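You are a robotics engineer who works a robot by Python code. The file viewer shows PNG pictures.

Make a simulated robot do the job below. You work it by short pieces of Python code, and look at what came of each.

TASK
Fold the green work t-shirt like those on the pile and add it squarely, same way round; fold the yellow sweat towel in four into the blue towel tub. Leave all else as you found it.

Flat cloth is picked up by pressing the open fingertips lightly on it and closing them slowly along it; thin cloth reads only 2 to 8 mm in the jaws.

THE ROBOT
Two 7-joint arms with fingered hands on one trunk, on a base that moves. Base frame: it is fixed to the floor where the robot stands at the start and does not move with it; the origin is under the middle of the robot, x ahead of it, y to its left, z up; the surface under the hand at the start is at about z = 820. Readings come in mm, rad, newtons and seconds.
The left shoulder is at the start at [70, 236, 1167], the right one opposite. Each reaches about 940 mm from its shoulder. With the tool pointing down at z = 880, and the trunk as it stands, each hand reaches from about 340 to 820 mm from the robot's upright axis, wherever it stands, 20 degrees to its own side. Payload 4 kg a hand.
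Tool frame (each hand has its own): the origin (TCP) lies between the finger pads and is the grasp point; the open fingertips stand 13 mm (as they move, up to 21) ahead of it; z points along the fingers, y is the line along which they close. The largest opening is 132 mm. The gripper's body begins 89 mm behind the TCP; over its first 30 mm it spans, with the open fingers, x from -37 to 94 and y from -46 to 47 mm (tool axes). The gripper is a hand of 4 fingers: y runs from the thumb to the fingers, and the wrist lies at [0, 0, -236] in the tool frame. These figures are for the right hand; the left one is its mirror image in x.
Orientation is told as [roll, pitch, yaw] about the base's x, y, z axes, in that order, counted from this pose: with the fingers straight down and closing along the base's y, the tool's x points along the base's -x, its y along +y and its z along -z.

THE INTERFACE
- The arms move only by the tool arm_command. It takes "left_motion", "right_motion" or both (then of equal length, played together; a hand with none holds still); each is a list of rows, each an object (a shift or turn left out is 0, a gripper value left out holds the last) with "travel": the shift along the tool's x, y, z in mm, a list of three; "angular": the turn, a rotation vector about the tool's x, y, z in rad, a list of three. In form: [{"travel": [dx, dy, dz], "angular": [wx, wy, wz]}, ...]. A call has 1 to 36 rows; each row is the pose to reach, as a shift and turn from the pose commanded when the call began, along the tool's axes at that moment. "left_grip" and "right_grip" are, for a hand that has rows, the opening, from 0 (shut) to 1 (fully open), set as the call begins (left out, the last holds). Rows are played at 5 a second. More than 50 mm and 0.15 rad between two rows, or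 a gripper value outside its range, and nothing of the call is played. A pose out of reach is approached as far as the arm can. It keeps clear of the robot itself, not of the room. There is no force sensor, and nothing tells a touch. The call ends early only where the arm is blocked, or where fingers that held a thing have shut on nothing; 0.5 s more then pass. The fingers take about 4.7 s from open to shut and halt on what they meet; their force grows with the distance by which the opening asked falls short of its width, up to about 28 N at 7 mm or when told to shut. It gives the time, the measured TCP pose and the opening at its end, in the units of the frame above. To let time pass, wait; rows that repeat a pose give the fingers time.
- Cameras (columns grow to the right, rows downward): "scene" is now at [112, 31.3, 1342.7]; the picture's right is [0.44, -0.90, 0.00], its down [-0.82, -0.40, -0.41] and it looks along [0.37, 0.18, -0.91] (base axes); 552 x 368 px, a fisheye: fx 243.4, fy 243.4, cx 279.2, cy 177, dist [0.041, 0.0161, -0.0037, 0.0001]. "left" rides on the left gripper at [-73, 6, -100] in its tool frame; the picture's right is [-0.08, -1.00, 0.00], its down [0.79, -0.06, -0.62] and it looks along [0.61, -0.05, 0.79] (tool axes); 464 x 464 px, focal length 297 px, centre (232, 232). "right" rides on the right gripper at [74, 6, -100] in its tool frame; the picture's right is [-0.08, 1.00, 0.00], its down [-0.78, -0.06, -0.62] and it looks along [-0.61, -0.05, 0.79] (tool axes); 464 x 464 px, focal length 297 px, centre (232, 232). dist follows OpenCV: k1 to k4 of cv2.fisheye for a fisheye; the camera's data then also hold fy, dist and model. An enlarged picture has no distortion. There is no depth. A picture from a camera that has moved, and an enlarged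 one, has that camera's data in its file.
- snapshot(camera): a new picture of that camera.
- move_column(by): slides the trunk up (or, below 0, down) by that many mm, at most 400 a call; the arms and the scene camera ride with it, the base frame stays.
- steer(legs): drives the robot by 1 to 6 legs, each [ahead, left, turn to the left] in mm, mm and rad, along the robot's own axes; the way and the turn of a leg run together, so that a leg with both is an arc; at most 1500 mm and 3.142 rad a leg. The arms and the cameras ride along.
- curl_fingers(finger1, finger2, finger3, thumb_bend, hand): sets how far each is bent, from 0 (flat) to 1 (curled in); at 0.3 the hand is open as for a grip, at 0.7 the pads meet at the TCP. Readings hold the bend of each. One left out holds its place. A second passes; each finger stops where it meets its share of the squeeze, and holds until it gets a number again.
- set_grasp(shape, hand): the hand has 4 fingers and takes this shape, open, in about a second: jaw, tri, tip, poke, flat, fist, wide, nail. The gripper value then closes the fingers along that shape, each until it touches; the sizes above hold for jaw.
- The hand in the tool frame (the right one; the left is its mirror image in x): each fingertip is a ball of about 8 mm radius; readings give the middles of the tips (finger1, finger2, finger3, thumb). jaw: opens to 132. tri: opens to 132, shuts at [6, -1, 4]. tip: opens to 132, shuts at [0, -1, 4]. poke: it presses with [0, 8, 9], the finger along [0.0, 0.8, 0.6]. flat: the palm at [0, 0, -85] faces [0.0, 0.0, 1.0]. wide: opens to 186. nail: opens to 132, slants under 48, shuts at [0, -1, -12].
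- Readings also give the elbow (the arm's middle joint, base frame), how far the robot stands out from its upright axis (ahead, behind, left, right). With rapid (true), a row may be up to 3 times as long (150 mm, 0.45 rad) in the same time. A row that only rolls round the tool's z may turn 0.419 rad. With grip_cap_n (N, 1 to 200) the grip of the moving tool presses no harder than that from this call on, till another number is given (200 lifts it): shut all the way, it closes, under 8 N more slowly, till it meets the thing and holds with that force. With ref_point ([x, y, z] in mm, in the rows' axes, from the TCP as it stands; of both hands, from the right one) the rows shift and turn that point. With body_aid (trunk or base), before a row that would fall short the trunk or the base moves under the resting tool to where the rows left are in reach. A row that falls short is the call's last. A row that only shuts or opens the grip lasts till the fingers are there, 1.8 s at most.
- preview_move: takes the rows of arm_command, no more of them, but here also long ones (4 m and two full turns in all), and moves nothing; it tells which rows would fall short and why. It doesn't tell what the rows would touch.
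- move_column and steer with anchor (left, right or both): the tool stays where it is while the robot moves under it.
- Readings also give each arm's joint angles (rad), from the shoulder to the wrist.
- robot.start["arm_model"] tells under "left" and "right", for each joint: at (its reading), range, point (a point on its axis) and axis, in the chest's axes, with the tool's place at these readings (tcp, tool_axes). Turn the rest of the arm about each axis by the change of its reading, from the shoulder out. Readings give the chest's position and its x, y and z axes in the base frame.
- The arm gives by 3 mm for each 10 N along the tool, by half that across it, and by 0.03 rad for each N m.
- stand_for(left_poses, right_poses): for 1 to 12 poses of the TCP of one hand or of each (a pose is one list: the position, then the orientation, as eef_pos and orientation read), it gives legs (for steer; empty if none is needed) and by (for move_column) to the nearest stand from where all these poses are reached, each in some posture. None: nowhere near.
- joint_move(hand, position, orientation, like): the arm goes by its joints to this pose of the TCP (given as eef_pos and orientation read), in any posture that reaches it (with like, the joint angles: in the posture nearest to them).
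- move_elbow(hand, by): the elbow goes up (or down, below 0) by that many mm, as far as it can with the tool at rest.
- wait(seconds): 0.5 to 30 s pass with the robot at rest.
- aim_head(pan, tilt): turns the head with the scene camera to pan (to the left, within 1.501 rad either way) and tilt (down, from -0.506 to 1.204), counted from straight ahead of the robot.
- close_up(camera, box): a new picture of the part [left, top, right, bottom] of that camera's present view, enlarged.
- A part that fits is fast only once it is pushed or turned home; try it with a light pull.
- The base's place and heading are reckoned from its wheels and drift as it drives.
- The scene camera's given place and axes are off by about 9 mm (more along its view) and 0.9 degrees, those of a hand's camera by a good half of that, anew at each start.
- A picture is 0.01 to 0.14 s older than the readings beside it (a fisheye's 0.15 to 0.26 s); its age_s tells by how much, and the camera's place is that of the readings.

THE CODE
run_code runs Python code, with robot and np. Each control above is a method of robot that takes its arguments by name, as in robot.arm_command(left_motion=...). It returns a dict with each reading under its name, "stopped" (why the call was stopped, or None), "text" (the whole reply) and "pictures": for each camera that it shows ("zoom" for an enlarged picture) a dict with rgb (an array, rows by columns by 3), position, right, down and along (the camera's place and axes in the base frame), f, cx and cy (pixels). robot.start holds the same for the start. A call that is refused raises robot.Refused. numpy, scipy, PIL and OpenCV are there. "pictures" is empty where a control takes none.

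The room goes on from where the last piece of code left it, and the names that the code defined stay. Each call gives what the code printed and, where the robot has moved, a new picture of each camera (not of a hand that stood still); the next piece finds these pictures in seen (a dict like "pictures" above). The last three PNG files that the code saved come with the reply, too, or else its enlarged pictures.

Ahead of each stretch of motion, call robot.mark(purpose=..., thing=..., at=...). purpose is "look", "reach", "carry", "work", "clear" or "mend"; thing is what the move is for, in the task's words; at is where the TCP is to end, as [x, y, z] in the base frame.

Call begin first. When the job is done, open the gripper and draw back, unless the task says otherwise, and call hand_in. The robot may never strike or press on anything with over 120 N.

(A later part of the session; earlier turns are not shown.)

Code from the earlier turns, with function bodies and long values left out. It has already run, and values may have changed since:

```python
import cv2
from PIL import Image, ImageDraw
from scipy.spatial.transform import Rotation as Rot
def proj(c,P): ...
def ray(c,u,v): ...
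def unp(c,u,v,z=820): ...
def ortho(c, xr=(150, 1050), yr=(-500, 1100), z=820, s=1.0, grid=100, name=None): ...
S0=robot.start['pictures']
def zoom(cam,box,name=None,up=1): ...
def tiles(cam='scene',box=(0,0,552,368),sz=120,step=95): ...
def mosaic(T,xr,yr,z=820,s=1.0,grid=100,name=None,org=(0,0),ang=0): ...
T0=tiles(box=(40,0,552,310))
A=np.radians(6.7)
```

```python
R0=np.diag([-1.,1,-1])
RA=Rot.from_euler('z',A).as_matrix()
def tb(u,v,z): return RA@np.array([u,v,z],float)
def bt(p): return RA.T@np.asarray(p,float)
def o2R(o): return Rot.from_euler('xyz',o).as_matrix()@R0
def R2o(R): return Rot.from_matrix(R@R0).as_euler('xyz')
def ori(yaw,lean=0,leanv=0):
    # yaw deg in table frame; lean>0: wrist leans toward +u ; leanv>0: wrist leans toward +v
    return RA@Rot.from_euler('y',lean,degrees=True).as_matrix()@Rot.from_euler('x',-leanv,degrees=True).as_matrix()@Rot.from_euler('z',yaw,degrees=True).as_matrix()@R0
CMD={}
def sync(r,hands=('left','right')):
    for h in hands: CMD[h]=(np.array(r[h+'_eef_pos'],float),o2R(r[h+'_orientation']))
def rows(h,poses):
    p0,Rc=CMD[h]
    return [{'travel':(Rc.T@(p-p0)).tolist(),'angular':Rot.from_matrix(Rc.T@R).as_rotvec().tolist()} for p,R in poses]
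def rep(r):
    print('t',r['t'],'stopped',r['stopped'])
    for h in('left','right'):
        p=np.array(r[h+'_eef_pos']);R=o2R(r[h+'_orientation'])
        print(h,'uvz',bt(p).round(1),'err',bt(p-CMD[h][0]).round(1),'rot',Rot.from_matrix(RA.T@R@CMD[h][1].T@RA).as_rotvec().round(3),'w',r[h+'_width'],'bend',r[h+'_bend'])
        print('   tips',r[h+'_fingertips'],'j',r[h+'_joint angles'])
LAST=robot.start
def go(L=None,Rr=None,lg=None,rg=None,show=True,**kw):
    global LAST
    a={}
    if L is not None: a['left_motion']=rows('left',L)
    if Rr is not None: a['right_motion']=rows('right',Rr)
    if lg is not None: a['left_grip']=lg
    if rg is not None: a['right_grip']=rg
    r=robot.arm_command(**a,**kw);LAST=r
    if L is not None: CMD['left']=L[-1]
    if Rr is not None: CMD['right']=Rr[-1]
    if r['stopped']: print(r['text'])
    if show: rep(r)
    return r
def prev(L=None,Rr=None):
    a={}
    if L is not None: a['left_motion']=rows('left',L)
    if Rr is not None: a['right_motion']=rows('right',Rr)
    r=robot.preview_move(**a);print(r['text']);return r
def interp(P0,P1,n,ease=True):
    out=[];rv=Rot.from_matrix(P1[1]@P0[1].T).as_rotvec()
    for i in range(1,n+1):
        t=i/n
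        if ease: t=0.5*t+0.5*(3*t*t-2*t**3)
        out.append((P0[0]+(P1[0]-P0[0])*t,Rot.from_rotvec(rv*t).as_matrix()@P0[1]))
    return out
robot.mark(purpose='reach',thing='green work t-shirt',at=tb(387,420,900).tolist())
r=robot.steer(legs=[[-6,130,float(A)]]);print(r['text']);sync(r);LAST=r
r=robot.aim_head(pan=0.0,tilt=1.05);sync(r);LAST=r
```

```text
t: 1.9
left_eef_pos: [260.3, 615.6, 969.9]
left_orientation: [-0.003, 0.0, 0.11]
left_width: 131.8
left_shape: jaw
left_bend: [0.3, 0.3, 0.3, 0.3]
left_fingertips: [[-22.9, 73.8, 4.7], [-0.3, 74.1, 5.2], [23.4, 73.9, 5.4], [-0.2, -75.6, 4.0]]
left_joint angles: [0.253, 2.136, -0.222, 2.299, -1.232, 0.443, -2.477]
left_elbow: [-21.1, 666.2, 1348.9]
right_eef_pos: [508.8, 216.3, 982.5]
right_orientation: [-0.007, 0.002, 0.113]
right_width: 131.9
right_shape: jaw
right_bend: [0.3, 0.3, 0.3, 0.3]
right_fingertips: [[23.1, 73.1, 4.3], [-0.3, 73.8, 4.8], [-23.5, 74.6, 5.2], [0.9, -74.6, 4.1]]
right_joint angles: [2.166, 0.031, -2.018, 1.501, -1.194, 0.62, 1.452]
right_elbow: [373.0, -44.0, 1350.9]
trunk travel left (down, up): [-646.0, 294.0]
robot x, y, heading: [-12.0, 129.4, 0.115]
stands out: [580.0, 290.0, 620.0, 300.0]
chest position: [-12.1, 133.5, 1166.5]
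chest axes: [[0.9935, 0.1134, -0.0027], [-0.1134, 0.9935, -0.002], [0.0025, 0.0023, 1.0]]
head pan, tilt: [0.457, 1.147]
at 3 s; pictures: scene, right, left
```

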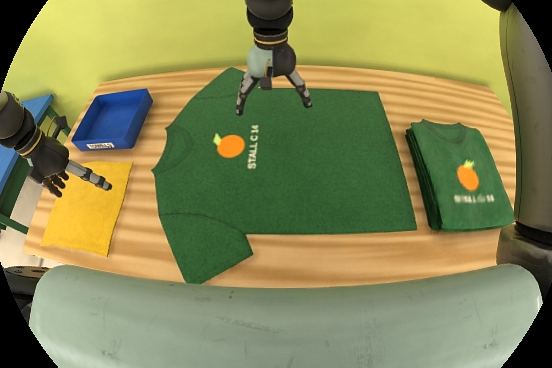

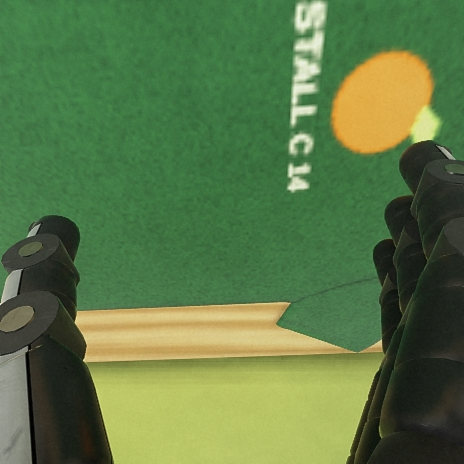

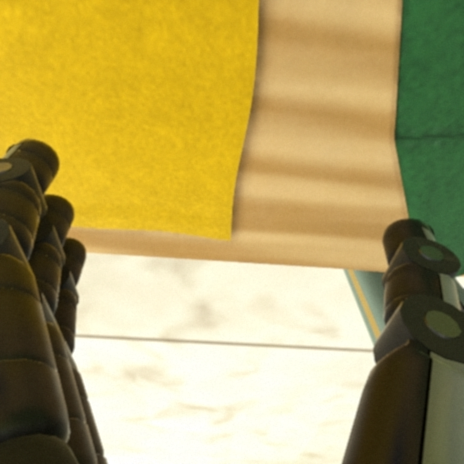

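```python
S1=dict(seen)
T1=tiles(box=(20,40,540,300))
mosaic(T1,(100,950),(-600,950),s=1.1,grid=50,ang=A,name='m1.png')
VL,VR=420,-180
for u,lean,z in[(667,0,835),(667,20,845),(430,0,1100),(387,0,835),(387,-25,845),(640,0,1100)]:
    print('---',u,lean,z)
    prev([(tb(u,VL,z),ori(90,lean))],[(tb(u,VR,z),ori(90,lean))])
```

```text
--- 667 0 835
left hand would fall short: row 1 (row 1: joint 1, 2 at its end (1 is at the shoulder); short by 58.0 mm and 0.227 rad; another posture of the arm reaches the last pose; with body_aid the robot looks for a place from which the rows are in reach)
left fingertips at the last pose, as now bent (base frame): [[536.0, 508.0, 831.0], [539.0, 485.0, 831.0], [542.0, 462.0, 831.0], [688.0, 503.0, 833.0]]
right fingertips at the last pose, as now bent (base frame): [[612.0, -133.0, 830.0], [609.0, -110.0, 830.0], [606.0, -87.0, 830.0], [757.0, -93.0, 832.0]]
--- 667 20 845
left hand would fall short: row 1 (row 1: joint 1, 2, 5 at its end (1 is at the shoulder); short by 132.0 mm and 0.541 rad; another posture of the arm reaches the last pose; with body_aid the robot looks for a place from which the rows are in reach)
right hand would fall short: row 1 (row 1: joint 3, 5 at its end (1 is at the shoulder); short by 88.0 mm and 0.367 rad; another posture of the arm reaches the last pose; with body_aid the robot looks for a place from which the rows are in reach)
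left fingertips at the last pose, as now bent (base frame): [[539.0, 508.0, 867.0], [542.0, 486.0, 867.0], [544.0, 463.0, 867.0], [682.0, 502.0, 817.0]]
right fingertips at the last pose, as now bent (base frame): [[614.0, -133.0, 866.0], [612.0, -110.0, 866.0], [609.0, -87.0, 866.0], [751.0, -93.0, 816.0]]
--- 430 0 1100
every row is in reach
left fingertips at the last pose, as now bent (base frame): [[301.0, 480.0, 1096.0], [303.0, 458.0, 1096.0], [306.0, 435.0, 1096.0], [452.0, 475.0, 1097.0]]
right fingertips at the last pose, as now bent (base frame): [[376.0, -161.0, 1095.0], [373.0, -138.0, 1095.0], [371.0, -115.0, 1095.0], [521.0, -121.0, 1096.0]]
--- 387 0 835
every row is in reach
left fingertips at the last pose, as now bent (base frame): [[258.0, 475.0, 831.0], [261.0, 453.0, 831.0], [264.0, 430.0, 831.0], [410.0, 470.0, 832.0]]
right fingertips at the last pose, as now bent (base frame): [[334.0, -166.0, 830.0], [331.0, -143.0, 830.0], [328.0, -120.0, 830.0], [479.0, -125.0, 831.0]]
--- 387 -25 845
left hand would fall short: row 1 (row 1: joint 4 at its end (1 is at the shoulder); short by 91.0 mm and 0.698 rad; the last pose is in reach with the trunk moved by 100.0 mm; with body_aid the robot looks for a place from which the rows are in reach)
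right hand would fall short: row 1 (row 1: joint 4, 5 at its end (1 is at the shoulder); short by 80.0 mm and 0.332 rad; the last pose is in reach with the trunk moved by 50.0 mm; with body_aid the robot looks for a place from which the rows are in reach)
left fingertips at the last pose, as now bent (base frame): [[267.0, 477.0, 810.0], [270.0, 454.0, 810.0], [273.0, 431.0, 810.0], [405.0, 469.0, 875.0]]
right fingertips at the last pose, as now bent (base frame): [[343.0, -165.0, 809.0], [340.0, -142.0, 809.0], [337.0, -119.0, 809.0], [474.0, -126.0, 873.0]]
--- 640 0 1100
left hand would fall short: row 1 (row 1: joint 2, 5 at its end (1 is at the shoulder); short by 76.0 mm and 0.314 rad; another posture of the arm reaches the last pose; with body_aid the robot looks for a place from which the rows are in reach)
left fingertips at the last pose, as now bent (base frame): [[509.0, 505.0, 1096.0], [512.0, 482.0, 1096.0], [515.0, 459.0, 1096.0], [661.0, 500.0, 1098.0]]
right fingertips at the last pose, as now bent (base frame): [[584.0, -137.0, 1095.0], [582.0, -114.0, 1095.0], [579.0, -91.0, 1095.0], [730.0, -96.0, 1097.0]]
at 3 s; pictures: scene, m1.png
```

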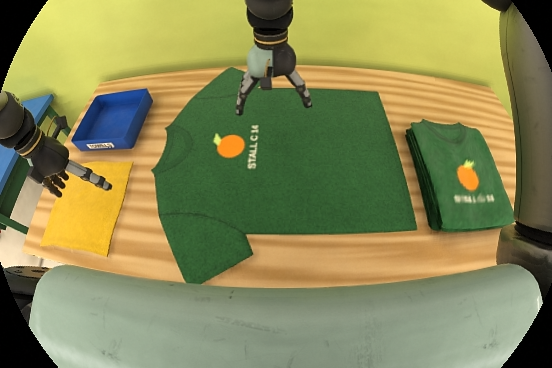

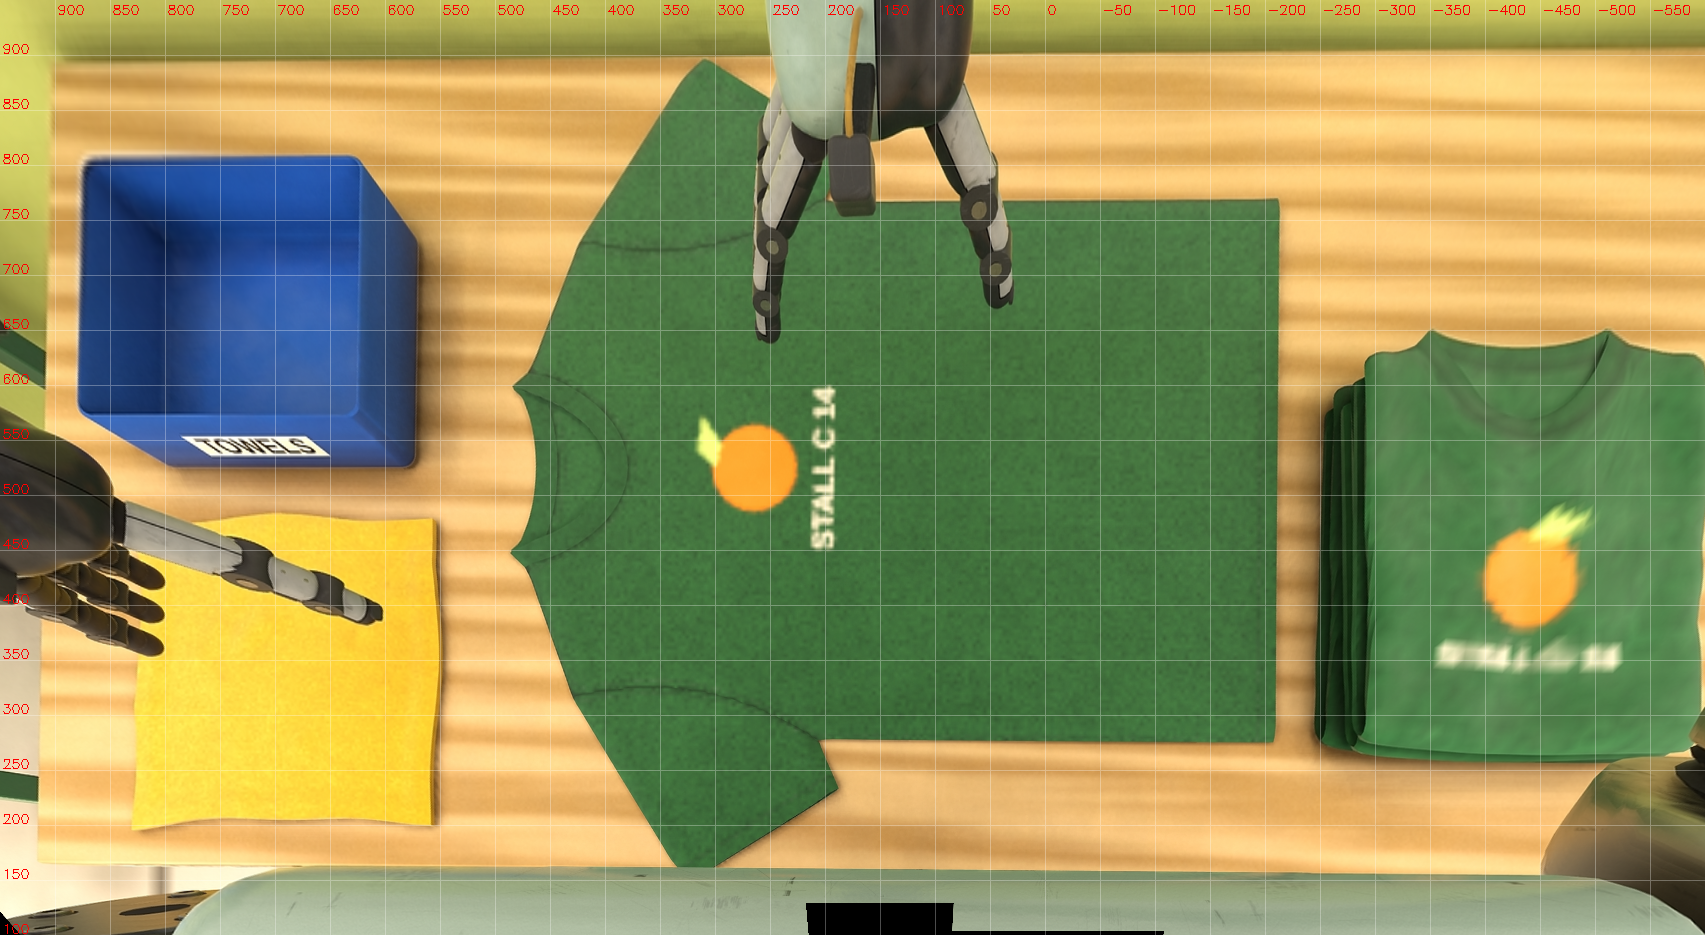

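```python
from scipy.optimize import least_squares
AM=robot.start['arm_model']
def fk(h,q,full=False):
    m=AM[h];R=np.eye(3);t=np.zeros(3);pts=[]
    for i in range(7):
        p=np.array(m['point'][i]);pts.append(R@p+t)
        Ri=Rot.from_rotvec(np.array(m['axis'][i])/np.linalg.norm(m['axis'][i])*(q[i]-m['at'][i])).as_matrix()
        t=R@(p-Ri@p)+t;R=R@Ri
    P=R@np.array(m['tcp'])+t;Q=R@np.array(m['tool_axes']).T
    return (P,Q,pts) if full else (P,Q)
def chest(r): return np.array(r['chest position']),np.array(r['chest axes']).T
cp,cR=chest(LAST)
for h in('left','right'):
    P,Q=fk(h,LAST[h+'_joint angles']);print(cp+cR@P,LAST[h+'_eef_pos'],R2o(cR@Q))
def ik(h,P,Q,q0,wm=0.0,wq=0.02):
    rg=np.array(AM[h]['range']);q0=np.clip(q0,rg[:,0]+1e-3,rg[:,1]-1e-3)
    def f(q):
        p,R=fk(h,q);m=np.minimum(q-rg[:,0],rg[:,1]-q)
        return np.r_[(p-P)/10,Rot.from_matrix(R@Q.T).as_rotvec()*30,wq*(q-q0),wm*np.clip(0.5-m,0,None)**2]
    s=least_squares(f,q0,bounds=(rg[:,0],rg[:,1]),max_nfev=60)
    q=s.x;m=np.minimum(q-rg[:,0],rg[:,1]-q)
    return q,np.linalg.norm(s.fun[:6])*10,m.min()
def best(h,pose,dz=0,du=0,dv=0,n=6,seed=0):
    cp,cR=chest(LAST);cp=cp+tb(du,dv,dz)
    P=cR.T@(pose[0]-cp);Q=cR.T@pose[1];rg=np.array(AM[h]['range']);rs=np.random.RandomState(seed);out=[]
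    seeds=[np.array(LAST[h+'_joint angles'])]+[rs.uniform(rg[:,0],rg[:,1]) for i in range(n)]
    for q0 in seeds:
        q,e,m=ik(h,P,Q,q0,wm=3,wq=0.002)
        if e<3 and not any(np.abs(q-o[1]).max()<0.4 for o in out): out.append((m,q,fk(h,q,True)[2][3]))
    return sorted(out,key=lambda o:-o[0])
import time;t0=time.time()
for u,lean,z in[(667,0,835),(667,15,845),(420,0,1100),(387,0,835),(640,0,1100)]:
    for h,v in(('left',VL),('right',VR)):
        for m,q,e in best(h,(tb(u,v,z),ori(90,lean))): print(u,lean,z,h,round(m,2),q.round(2),e.round())
print(time.time()-t0)
```

```text
[258.51625995 612.75893875 972.15292687] [260.3, 615.5, 969.8] [-0.00100211 -0.00433017  0.10788103]
[506.43974206 213.77493107 984.08839212] [508.8, 216.0, 982.5] [-0.00410099 -0.00182025  0.11376347]
667 0 835 left 0.3 [ 1.81  0.42 -2.25  1.05 -1.16  0.47 -0.92] [389. 354.  61.]
667 0 835 left 0.17 [ 1.83 -0.23  2.28  1.08  1.1   0.52  0.69] [404. 178.  70.]
667 0 835 right 0.3 [ 1.81  0.44 -2.25  1.02 -1.17  0.48 -0.97] [ 387. -364.   57.]
667 0 835 right 0.21 [ 1.82 -0.19  2.26  1.04  1.11  0.52  0.68] [ 407. -196.   65.]
667 15 845 left 0.08 [ 1.35 -0.   -0.31  0.11  1.14 -1.92  2.02] [412. 223. -47.]
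667 15 845 right 0.1 [ 1.34  0.03 -0.3   0.13  1.09 -1.91  2.04] [ 412. -239.  -50.]
420 0 1100 left 0.14 [-0.25  2.43  0.63  2.09 -1.26  0.81 -0.53] [158. 446. 261.]
420 0 1100 left 0.0 [ 2.92 -0.4   2.53  2.12  0.8   0.91  0.1 ] [162. 114. 315.]
420 0 1100 right 0.14 [-0.22  2.42  0.56  2.07 -1.26  0.81 -0.6 ] [ 151. -455.  260.]
420 0 1100 right 0.06 [ 2.83  0.8  -2.43  2.05 -1.41  0.76 -0.63] [ 168. -473.  237.]
420 0 1100 right 0.0 [ 2.87 -0.4   2.44  2.1   0.84  0.91  0.06] [ 177. -121.  310.]
387 0 835 left 0.21 [ 2.08  1.03 -2.27  2.3  -1.21  0.03 -0.38] [251. 518.  82.]
387 0 835 left 0.2 [-0.85  2.25  0.57  2.31 -1.    0.07 -0.35] [258. 493. 135.]
387 0 835 right 0.23 [ 2.1   1.09 -2.28  2.28 -1.24  0.03 -0.46] [ 235. -534.   74.]
387 0 835 right 0.22 [-0.81  2.2   0.52  2.29 -1.01  0.07 -0.43] [ 244. -509.  130.]
387 0 835 right 0.03 [ 2.26 -0.38  2.51  2.31  0.71  0.12 -0.1 ] [ 336. -128.  192.]
640 0 1100 left 0.09 [ 2.33 -0.11  2.48  1.07  1.31  1.02  0.84] [336. 214. 222.]
640 0 1100 left 0.03 [ 2.32  0.27 -2.54  1.03 -1.4   0.96 -1.09] [332. 308. 215.]
640 0 1100 right 0.09 [ 2.32 -0.07  2.48  1.04  1.31  1.04  0.81] [ 338. -233.  219.]
640 0 1100 right 0.01 [ 2.31  0.28 -2.56  1.   -1.42  0.96 -1.15] [ 334. -318.  210.]
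6.814236164093018
at 3 s; pictures: none, as the robot has not moved
```

```python
QB=np.array([1.8,0.45,-2.25,1.1,-1.1,0.45,-0.9])
def marg(h,pose,dz=0,du=0,dv=0,q0=QB):
    cp,cR=chest(LAST);cp=cp+tb(du,dv,dz)
    return ik(h,cR.T@(pose[0]-cp),cR.T@pose[1],q0,wm=3,wq=0.002)
for dz in(0,80,130,180,230):
    print('dz',dz)
    for u,lean,z in[(667,0,835),(667,10,845),(420,0,1100),(420,-15,1100),(387,0,835),(387,-20,845),(640,0,1100),(640,-20,1100),(530,0,970)]:
        q,e,m=marg('left',(tb(u,VL,z),ori(90,lean)),dz)
        print('  ',u,lean,z,'err',round(e,1),'m',round(m,2),q.round(2))
```

```text
dz 0
   667 0 835 err 0.1 m 0.3 [ 1.81  0.42 -2.25  1.05 -1.16  0.47 -0.92]
   667 10 845 err 3.0 m 0.06 [ 1.73  0.16 -2.51  0.6  -1.31  0.9  -1.16]
   420 0 1100 err 0.6 m 0.09 [ 2.82  0.77 -2.39  2.07 -1.38  0.77 -0.55]
   420 -15 1100 err 0.7 m 0.07 [ 2.86  0.97 -2.25  2.29 -1.4   0.54 -0.39]
   387 0 835 err 0.2 m 0.21 [ 2.08  1.03 -2.27  2.3  -1.21  0.03 -0.38]
   387 -20 845 err 12.0 m 0.0 [ 1.89  1.24 -2.05  2.51 -1.27 -0.39 -0.36]
   640 0 1100 err 2.0 m 0.03 [ 2.32  0.27 -2.54  1.03 -1.4   0.96 -1.09]
   640 -20 1100 err 0.1 m 0.27 [ 2.45  0.63 -2.28  1.57 -1.2   0.42 -0.7 ]
   530 0 970 err 0.1 m 0.23 [ 2.32  0.71 -2.33  1.79 -1.24  0.49 -0.62]
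dz 80
   667 0 835 err 0.0 m 0.36 [ 1.63  0.4  -2.19  0.94 -1.1   0.38 -0.96]
   667 10 845 err 4.0 m 0.05 [ 1.55  0.12 -2.51  0.46 -1.21  0.88 -1.13]
   420 0 1100 err 0.2 m 0.16 [ 2.64  0.87 -2.37  2.19 -1.31  0.57 -0.44]
   420 -15 1100 err 0.6 m 0.11 [ 2.71  1.04 -2.3   2.41 -1.31  0.32 -0.32]
   387 0 835 err 0.1 m 0.32 [ 1.78  1.02 -2.2   2.2  -1.14 -0.17 -0.46]
   387 -20 845 err 0.5 m 0.09 [ 1.5   1.25 -1.96  2.43 -1.1  -0.66 -0.53]
   640 0 1100 err 0.4 m 0.16 [ 2.22  0.4  -2.4   1.19 -1.3   0.74 -0.93]
   640 -20 1100 err 0.0 m 0.32 [ 2.3   0.71 -2.23  1.66 -1.15  0.24 -0.66]
   530 0 970 err 0.1 m 0.28 [ 2.12  0.75 -2.27  1.8  -1.19  0.31 -0.6 ]
dz 130
   667 0 835 err 0.0 m 0.4 [ 1.51  0.36 -2.15  0.82 -1.07  0.36 -1.  ]
   667 10 845 err 7.0 m 0.0 [ 1.46  0.1  -2.57  0.41 -1.08  0.9  -1.05]
   420 0 1100 err 0.2 m 0.19 [ 2.51  0.92 -2.34  2.22 -1.28  0.43 -0.41]
   420 -15 1100 err 0.7 m 0.07 [ 2.57  1.07 -2.31  2.44 -1.27  0.16 -0.3 ]
   387 0 835 err 0.0 m 0.39 [ 1.6   1.   -2.15  2.1  -1.07 -0.26 -0.54]
   387 -20 845 err 0.2 m 0.2 [ 0.75  1.25 -1.28  2.31 -1.08 -0.78 -0.76]
   640 0 1100 err 0.2 m 0.21 [ 2.13  0.45 -2.35  1.24 -1.26  0.64 -0.87]
   640 -20 1100 err 0.0 m 0.35 [ 2.18  0.75 -2.19  1.69 -1.11  0.14 -0.65]
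   530 0 970 err 0.0 m 0.31 [ 1.99  0.77 -2.23  1.78 -1.15  0.22 -0.61]
dz 180
   667 0 835 err 0.0 m 0.43 [ 1.38  0.28 -2.13  0.61 -1.04  0.36 -1.08]
   667 10 845 err 15.1 m 0.0 [ 1.37  0.1  -2.57  0.36 -0.98  0.87 -0.98]
   420 0 1100 err 0.1 m 0.22 [ 2.35  0.95 -2.32  2.23 -1.25  0.29 -0.4 ]
   420 -15 1100 err 0.7 m 0.07 [ 2.38  1.1  -2.29  2.45 -1.25 -0.01 -0.31]
   387 0 835 err 0.0 m 0.47 [ 1.42  0.97 -2.09  1.99 -1.   -0.33 -0.62]
   387 -20 845 err 0.0 m 0.31 [ 0.91  1.22 -1.65  2.2  -0.76 -0.81 -0.93]
   640 0 1100 err 0.1 m 0.25 [ 2.04  0.48 -2.3   1.26 -1.21  0.54 -0.85]
   640 -20 1100 err 0.0 m 0.39 [ 2.06  0.77 -2.16  1.7  -1.07  0.04 -0.66]
   530 0 970 err 0.0 m 0.35 [ 1.85  0.77 -2.2   1.73 -1.12  0.13 -0.64]
dz 230
   667 0 835 err 1.1 m 0.25 [ 1.25  0.15 -2.32  0.35 -0.9   0.56 -1.04]
   667 10 845 err 26.4 m 0.0 [ 1.28  0.1  -2.57  0.32 -0.87  0.83 -0.92]
   420 0 1100 err 0.1 m 0.25 [ 2.18  0.97 -2.28  2.22 -1.22  0.15 -0.41]
   420 -15 1100 err 0.6 m 0.09 [ 2.17  1.11 -2.25  2.42 -1.21 -0.17 -0.34]
   387 0 835 err 0.0 m 0.49 [ 1.29  0.92 -2.07  1.87 -0.91 -0.36 -0.7 ]
   387 -20 845 err 0.0 m 0.43 [ 1.02  1.14 -1.93  2.08 -0.5  -0.8  -1.04]
   640 0 1100 err 0.1 m 0.29 [ 1.93  0.5  -2.26  1.25 -1.18  0.45 -0.84]
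   640 -20 1100 err 0.0 m 0.43 [ 1.93  0.79 -2.12  1.68 -1.03 -0.05 -0.69]
   530 0 970 err 0.0 m 0.39 [ 1.71  0.76 -2.16  1.66 -1.07  0.06 -0.68]
at 3 s; pictures: none, as the robot has not moved
```

```python
robot.mark(purpose='reach',thing='green work t-shirt',at=tb(620,420,1000).tolist())
r=robot.move_column(by=130);sync(r);LAST=r
tgt=(tb(620,420,1000),ori(90))
q,e,m=marg('left',tgt);print(q.round(2),e,m)
q0=np.array(r['left_joint angles']);cp,cR=chest(r)
for t in np.linspace(0,1,6):
    P,Q,pts=fk('left',q0+(q-q0)*t,True);print(bt(cp+cR@P).round(),bt(cp+cR@pts[3]).round())
try:
    r=robot.joint_move(hand='left',position=tgt[0].tolist(),orientation=R2o(tgt[1]).tolist(),like=q.tolist());sync(r);LAST=r;rep(r)
except robot.Refused as e: print('refused',e)
```

```text
[ 1.96  0.56 -2.26  1.37 -1.17  0.41 -0.78] 0.05766366433046559 0.2958235278363961
[ 328.  580. 1101.] [  58.  664. 1479.]
[ 364.  557. 1040.] [  56.  708. 1368.]
[418. 485. 982.] [ 123.  712. 1281.]
[471. 405. 947.] [ 226.  677. 1256.]
[529. 373. 940.] [ 319.  613. 1301.]
[ 620.  420. 1000.] [ 364.  530. 1396.]
t 10.3 stopped None
left uvz [619.8 420.3 999.7] err [0. 0. 0.] rot [-0.  0.  0.] w 131.8 bend [0.3, 0.3, 0.3, 0.3]
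   tips [[-22.9, 73.8, 4.7], [-0.3, 74.1, 5.2], [23.4, 73.9, 5.4], [-0.2, -75.6, 4.0]] j [1.948, 0.581, -2.206, 1.389, -1.211, 0.379, -0.794]
right uvz [ 530.6  155.9 1112.7] err [0. 0. 0.] rot [-0.  0.  0.] w 131.9 bend [0.3, 0.3, 0.3, 0.3]
   tips [[23.1, 73.1, 4.3], [-0.3, 73.8, 4.8], [-23.5, 74.6, 5.2], [0.9, -74.6, 4.1]] j [2.168, 0.031, -2.012, 1.506, -1.197, 0.618, 1.457]
at 10 s; pictures: scene, right, left
```

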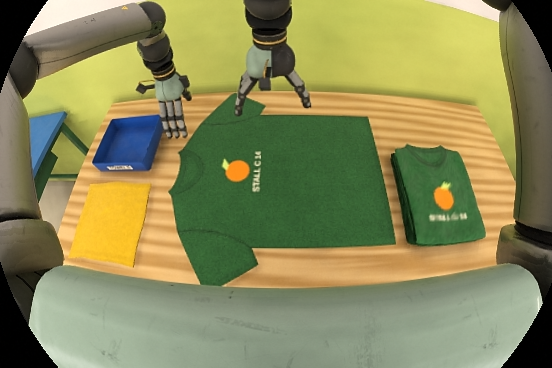

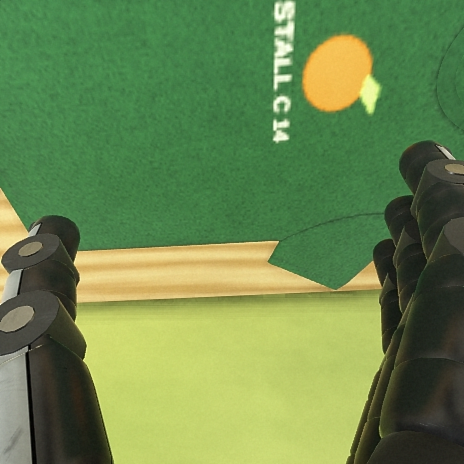

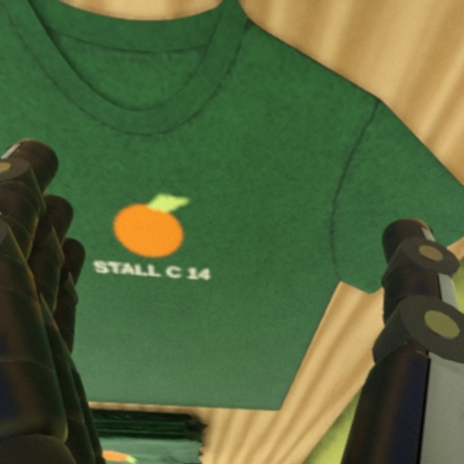

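```python
S2=dict(seen)
UF=664
robot.mark(purpose='reach',thing='green work t-shirt',at=tb(UF,VL,875).tolist())
n=16
L=interp(CMD['left'],(tb(UF,VL,875),ori(90)),n)
Rr=interp(CMD['right'],(tb(UF,-176,875),ori(90)),n)
# keep the right hand high until it is near its place
Rr=[(np.r_[p[:2],1112.7+(875-1112.7)*(0.3*t+0.7*(3*t*t-2*t**3)**1.3)],R) for (p,R),t in zip(Rr,np.arange(1,n+1)/n)]
pv=prev(L,Rr)
if 'every row' in pv['text']: r=go(L,Rr,lg=0.45,rg=0.45)
```

```text
every row is in reach
left fingertips at the last pose, as now bent (base frame): [[535.0, 509.0, 870.0], [538.0, 486.0, 870.0], [540.0, 463.0, 870.0], [686.0, 503.0, 872.0]]
right fingertips at the last pose, as now bent (base frame): [[609.0, -130.0, 870.0], [606.0, -107.0, 870.0], [603.0, -84.0, 870.0], [754.0, -90.0, 872.0]]
t 14.8 stopped None
left uvz [664.2 420.  875.6] err [ 0.2 -0.   0.6] rot [-0.003 -0.002  0.   ] w 59.3 bend [0.52, 0.52, 0.52, 0.52]
   tips [[-22.6, 36.8, 5.2], [0.0, 36.5, 5.0], [22.6, 37.8, 4.9], [0.0, -39.8, 3.9]] j [1.625, 0.436, -2.159, 0.993, -1.1, 0.339, -0.942]
right uvz [ 663.1 -176.3  875.6] err [-0.9 -0.3  0.6] rot [ 0.003 -0.    -0.004] w 59.3 bend [0.52, 0.52, 0.52, 0.52]
   tips [[23.3, 38.0, 5.5], [0.7, 37.8, 5.2], [-23.6, 38.4, 4.8], [0.0, -38.9, 2.8]] j [1.628, 0.449, -2.18, 0.977, -1.091, 0.358, -0.97]
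at 15 s; pictures: scene, right, left
```

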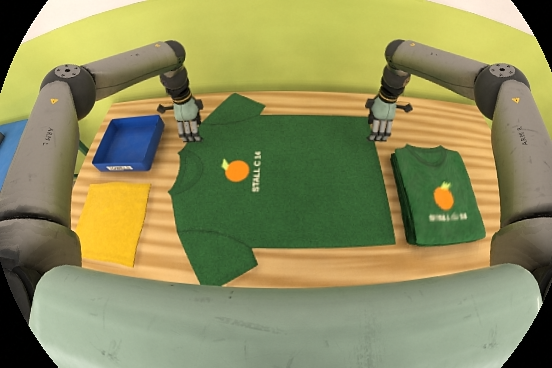

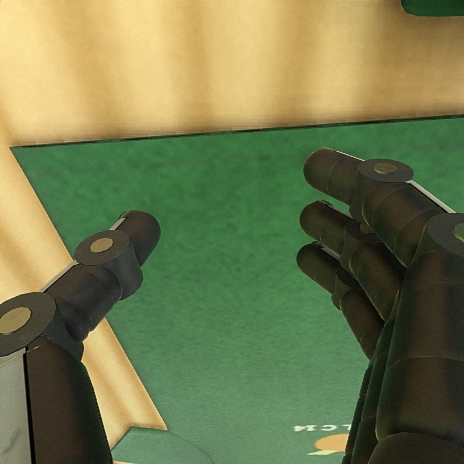

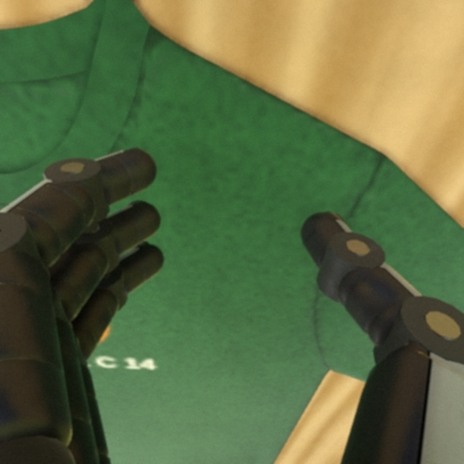

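```python
S3=dict(seen)
def tri(obs):
    M=np.zeros((3,3));b=np.zeros(3)
    for c,u,v in obs:
        d=ray(c,u,v);N=np.eye(3)-np.outer(d,d);M+=N;b+=N@c['position']
    P=np.linalg.solve(M,b)
    return bt(P).round(1),[np.round(proj(c,P)-[u,v],1).tolist() for c,u,v in obs]
print('shoulder seam',tri([(S2['left'],378.5,97),(S3['left'],385,153)]))
print('collar base',tri([(S2['left'],247,23),(S3['left'],150,28)]))
print('armpit',tri([(S2['left'],341,281),(S3['left'],330,369)]))
print('hem corner',tri([(S0['right'],156,316),(S3['right'],9.5,147)]))
for z in(820,824):
    print(z,'hem',bt(unp(S3['right'],9.5,147,z)),bt(unp(S3['right'],463,116,z)),'side',bt(unp(S3['right'],167,430,z)))
    print(z,'sh',bt(unp(S3['left'],385,153,z)),bt(unp(S3['left'],150,28,z)),bt(unp(S3['left'],330,369,z)))
zoom('right',[0,90,200,290],'z1.png',2);zoom('left',[20,0,240,200],'z2.png',2);
```

```text
shoulder seam (array([741.9, 437.4, 831.1]), [[-0.5, 0.2], [1.0, -0.2]])
collar base (array([626.3, 480.3, 827.2]), [[0.0, -0.7], [0.2, 1.2]])
armpit (array([781.7, 206.7, 824.6]), [[-0.7, -0.1], [1.0, 0.3]])
hem corner (array([ 780.6, -197.2,  824.5]), [[-0.4, -0.9], [-2.3, 1.5]])
820 hem [ 782.55758591 -196.32689821  820.        ] [ 543.29220225 -193.48028056  820.        ] side [786.3047768  218.34909593 820.        ]
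820 sh [747.8027394  432.94533513 820.        ] [624.62414686 480.14570201 820.        ] [784.29252535 198.3886061  820.        ]
824 hem [ 779.32751893 -197.71425713  824.        ] [ 546.21687183 -194.94086437  824.        ] side [782.97831905 206.29483041 824.        ]
824 sh [745.5019114  434.49819206 824.        ] [625.50828569 480.47812283 824.        ] [781.04819932 206.00627826 824.        ]
at 15 s; pictures: z1.png, z2.png
```

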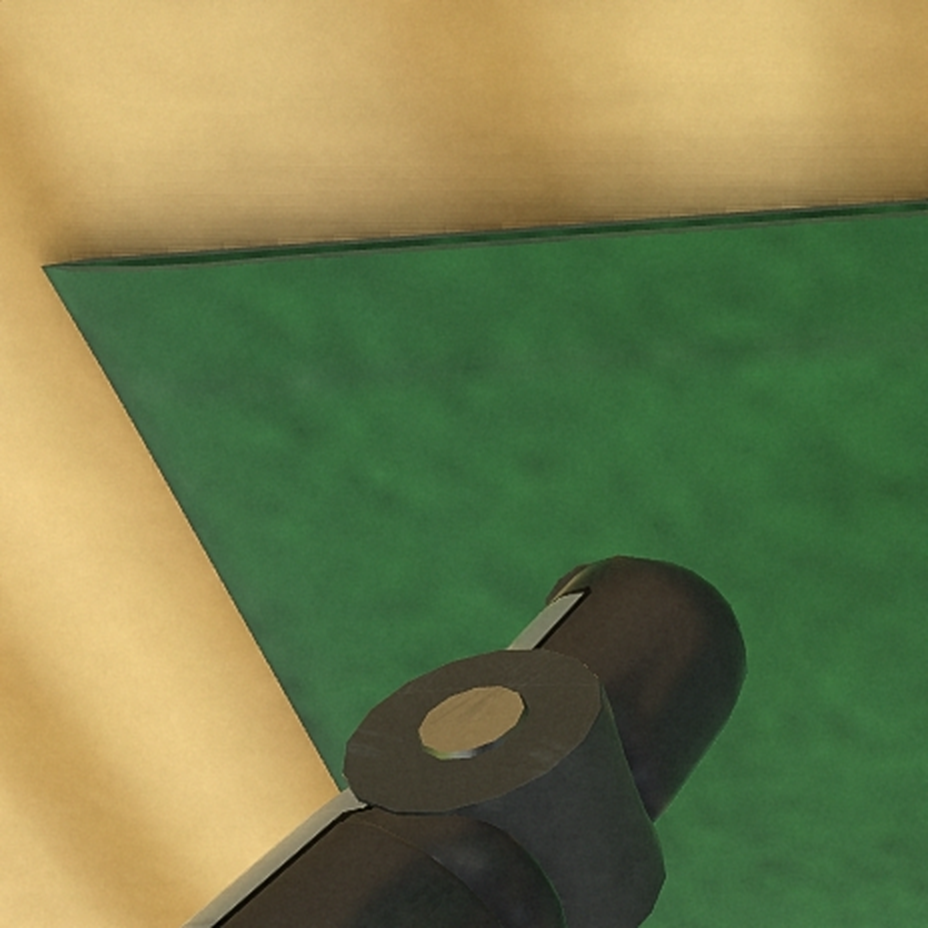

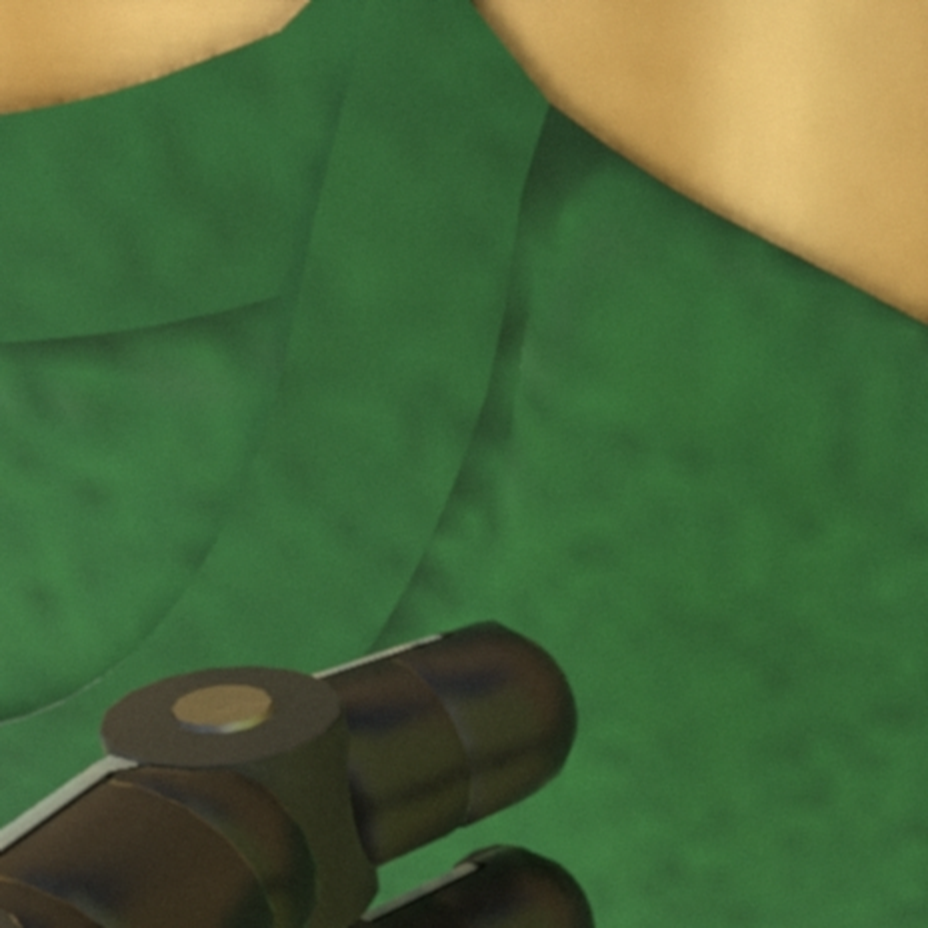

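```python
GL=(675,428);GR=(674,-170)
robot.mark(purpose='reach',thing='green work t-shirt',at=tb(*GL,834).tolist())
L=interp(CMD['left'],(tb(*GL,840),ori(90)),4)+[(tb(*GL,837),ori(90)),(tb(*GL,834),ori(90))]
Rr=interp(CMD['right'],(tb(*GR,840),ori(90)),4)+[(tb(*GR,837),ori(90)),(tb(*GR,834),ori(90))]
r=go(L,Rr)
```

```text
t 16.5 stopped None
left uvz [676.3 427.4 834.2] err [ 1.3 -0.6  0.2] rot [-0.005 -0.     0.002] w 59.5 bend [0.52, 0.52, 0.52, 0.52]
   tips [[-22.6, 36.8, 5.2], [-0.5, 38.8, 5.5], [23.6, 37.6, 5.4], [0.0, -39.8, 3.9]] j [1.525, 0.356, -2.203, 0.798, -1.04, 0.401, -1.0]
right uvz [ 673.4 -170.3  834.4] err [-0.6 -0.3  0.4] rot [ 0.003  0.002 -0.002] w 59.3 bend [0.52, 0.52, 0.52, 0.52]
   tips [[23.3, 38.0, 5.5], [0.7, 37.8, 5.2], [-23.6, 38.4, 4.8], [0.0, -38.9, 2.8]] j [1.527, 0.356, -2.21, 0.799, -1.037, 0.407, -1.002]
at 17 s; pictures: scene, right, left
```

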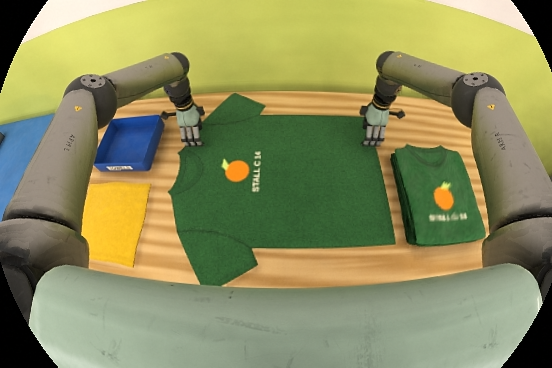

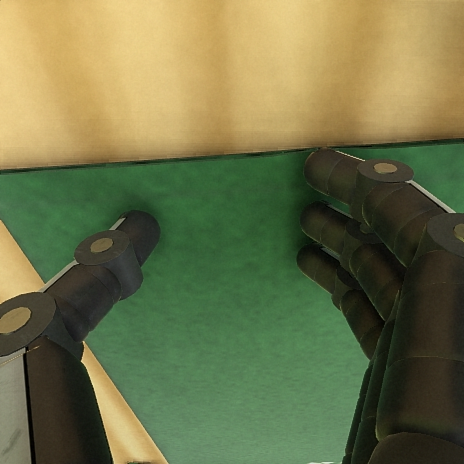

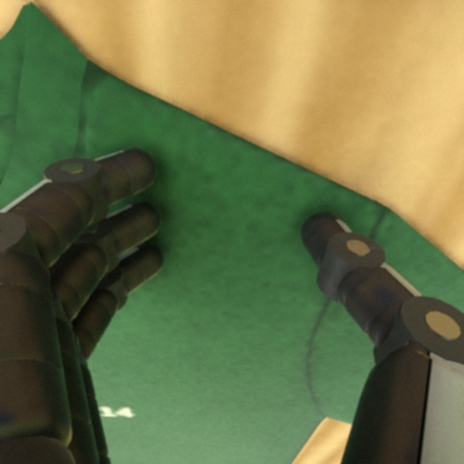

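```python
S4=dict(seen)
print(tri([(S3['left'],385,153),(S4['left'],388,207)]),tri([(S3['left'],150,28),(S4['left'],88,60)]))
r=go([(tb(*GL,830),ori(90))],[(tb(*GR,830),ori(90))])
```

```text
(array([744. , 435. , 825.7]), [[-1.0, 0.2], [1.2, -0.1]]) (array([625. , 480.6, 822.2]), [[-0.4, -0.8], [0.6, 1.0]])
t 17.2 stopped None
left uvz [676.  427.5 833.3] err [ 1.  -0.5  3.3] rot [-0.006  0.002  0.002] w 59.5 bend [0.52, 0.52, 0.52, 0.52]
   tips [[-22.6, 36.8, 5.2], [-0.5, 38.8, 5.5], [23.6, 37.6, 5.4], [0.0, -39.8, 3.9]] j [1.518, 0.347, -2.208, 0.778, -1.038, 0.414, -1.004]
right uvz [ 673.6 -170.7  833.1] err [-0.4 -0.7  3.1] rot [ 0.003  0.002 -0.004] w 59.3 bend [0.52, 0.52, 0.52, 0.52]
   tips [[23.3, 38.0, 5.5], [0.7, 37.8, 5.2], [-23.6, 38.4, 4.8], [0.0, -38.9, 2.8]] j [1.522, 0.347, -2.215, 0.782, -1.035, 0.417, -1.007]
at 17 s; pictures: scene
```

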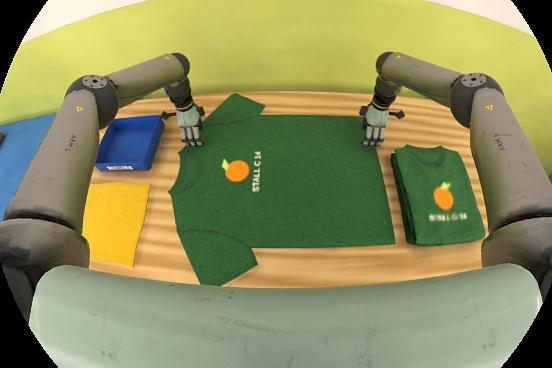

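```python
robot.mark(purpose='work',thing='green work t-shirt',at=tb(*GL,831).tolist())
r=go([(tb(*GL,831),ori(90))]*12,[(tb(*GR,831),ori(90))]*12,lg=0,rg=0)
```

```text
t 20.1 stopped None
left uvz [675.6 427.3 834.4] err [ 0.6 -0.7  3.4] rot [-0.006 -0.     0.   ] w 0.0 bend [0.71, 0.67, 0.71, 0.7]
   tips [[-23.1, 3.5, 5.9], [-0.4, 12.2, 5.8], [23.1, 5.1, 6.3], [0.2, -8.7, 4.2]] j [1.522, 0.351, -2.204, 0.787, -1.038, 0.408, -1.002]
right uvz [ 673.  -170.3  834.7] err [-1.  -0.3  3.7] rot [ 0.003 -0.    -0.002] w 0.0 bend [0.69, 0.68, 0.71, 0.69]
   tips [[22.3, 9.1, 5.5], [-0.6, 10.8, 7.0], [-22.9, 4.8, 5.9], [-0.3, -12.9, 3.9]] j [1.524, 0.353, -2.211, 0.791, -1.035, 0.412, -1.005]
at 20 s; pictures: scene, right, left
```

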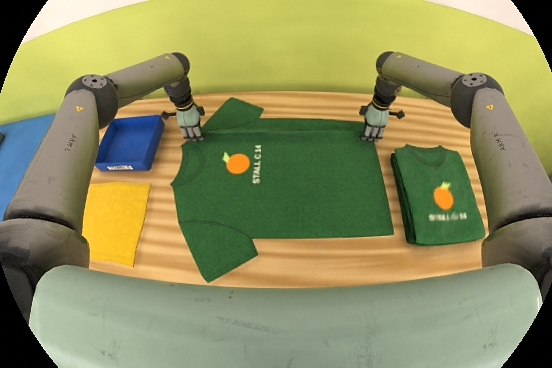

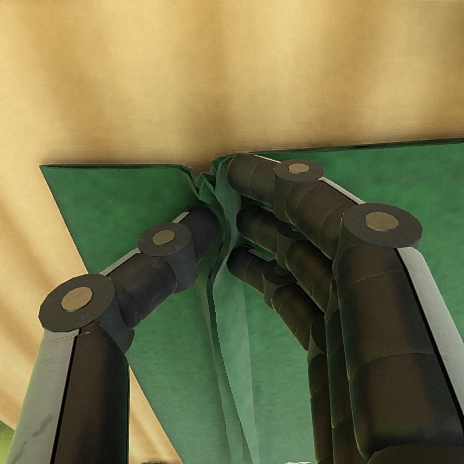

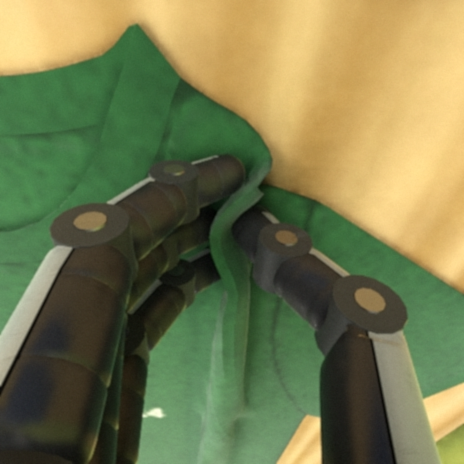

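```python
zoom('right',[150,120,290,260],'z1.png',2);zoom('left',[170,120,330,280],'z2.png',2);zoom('scene',[150,70,410,300],'z3.png',2.5);
```

```text
at 21 s; pictures: z1.png, z2.png, z3.png
```

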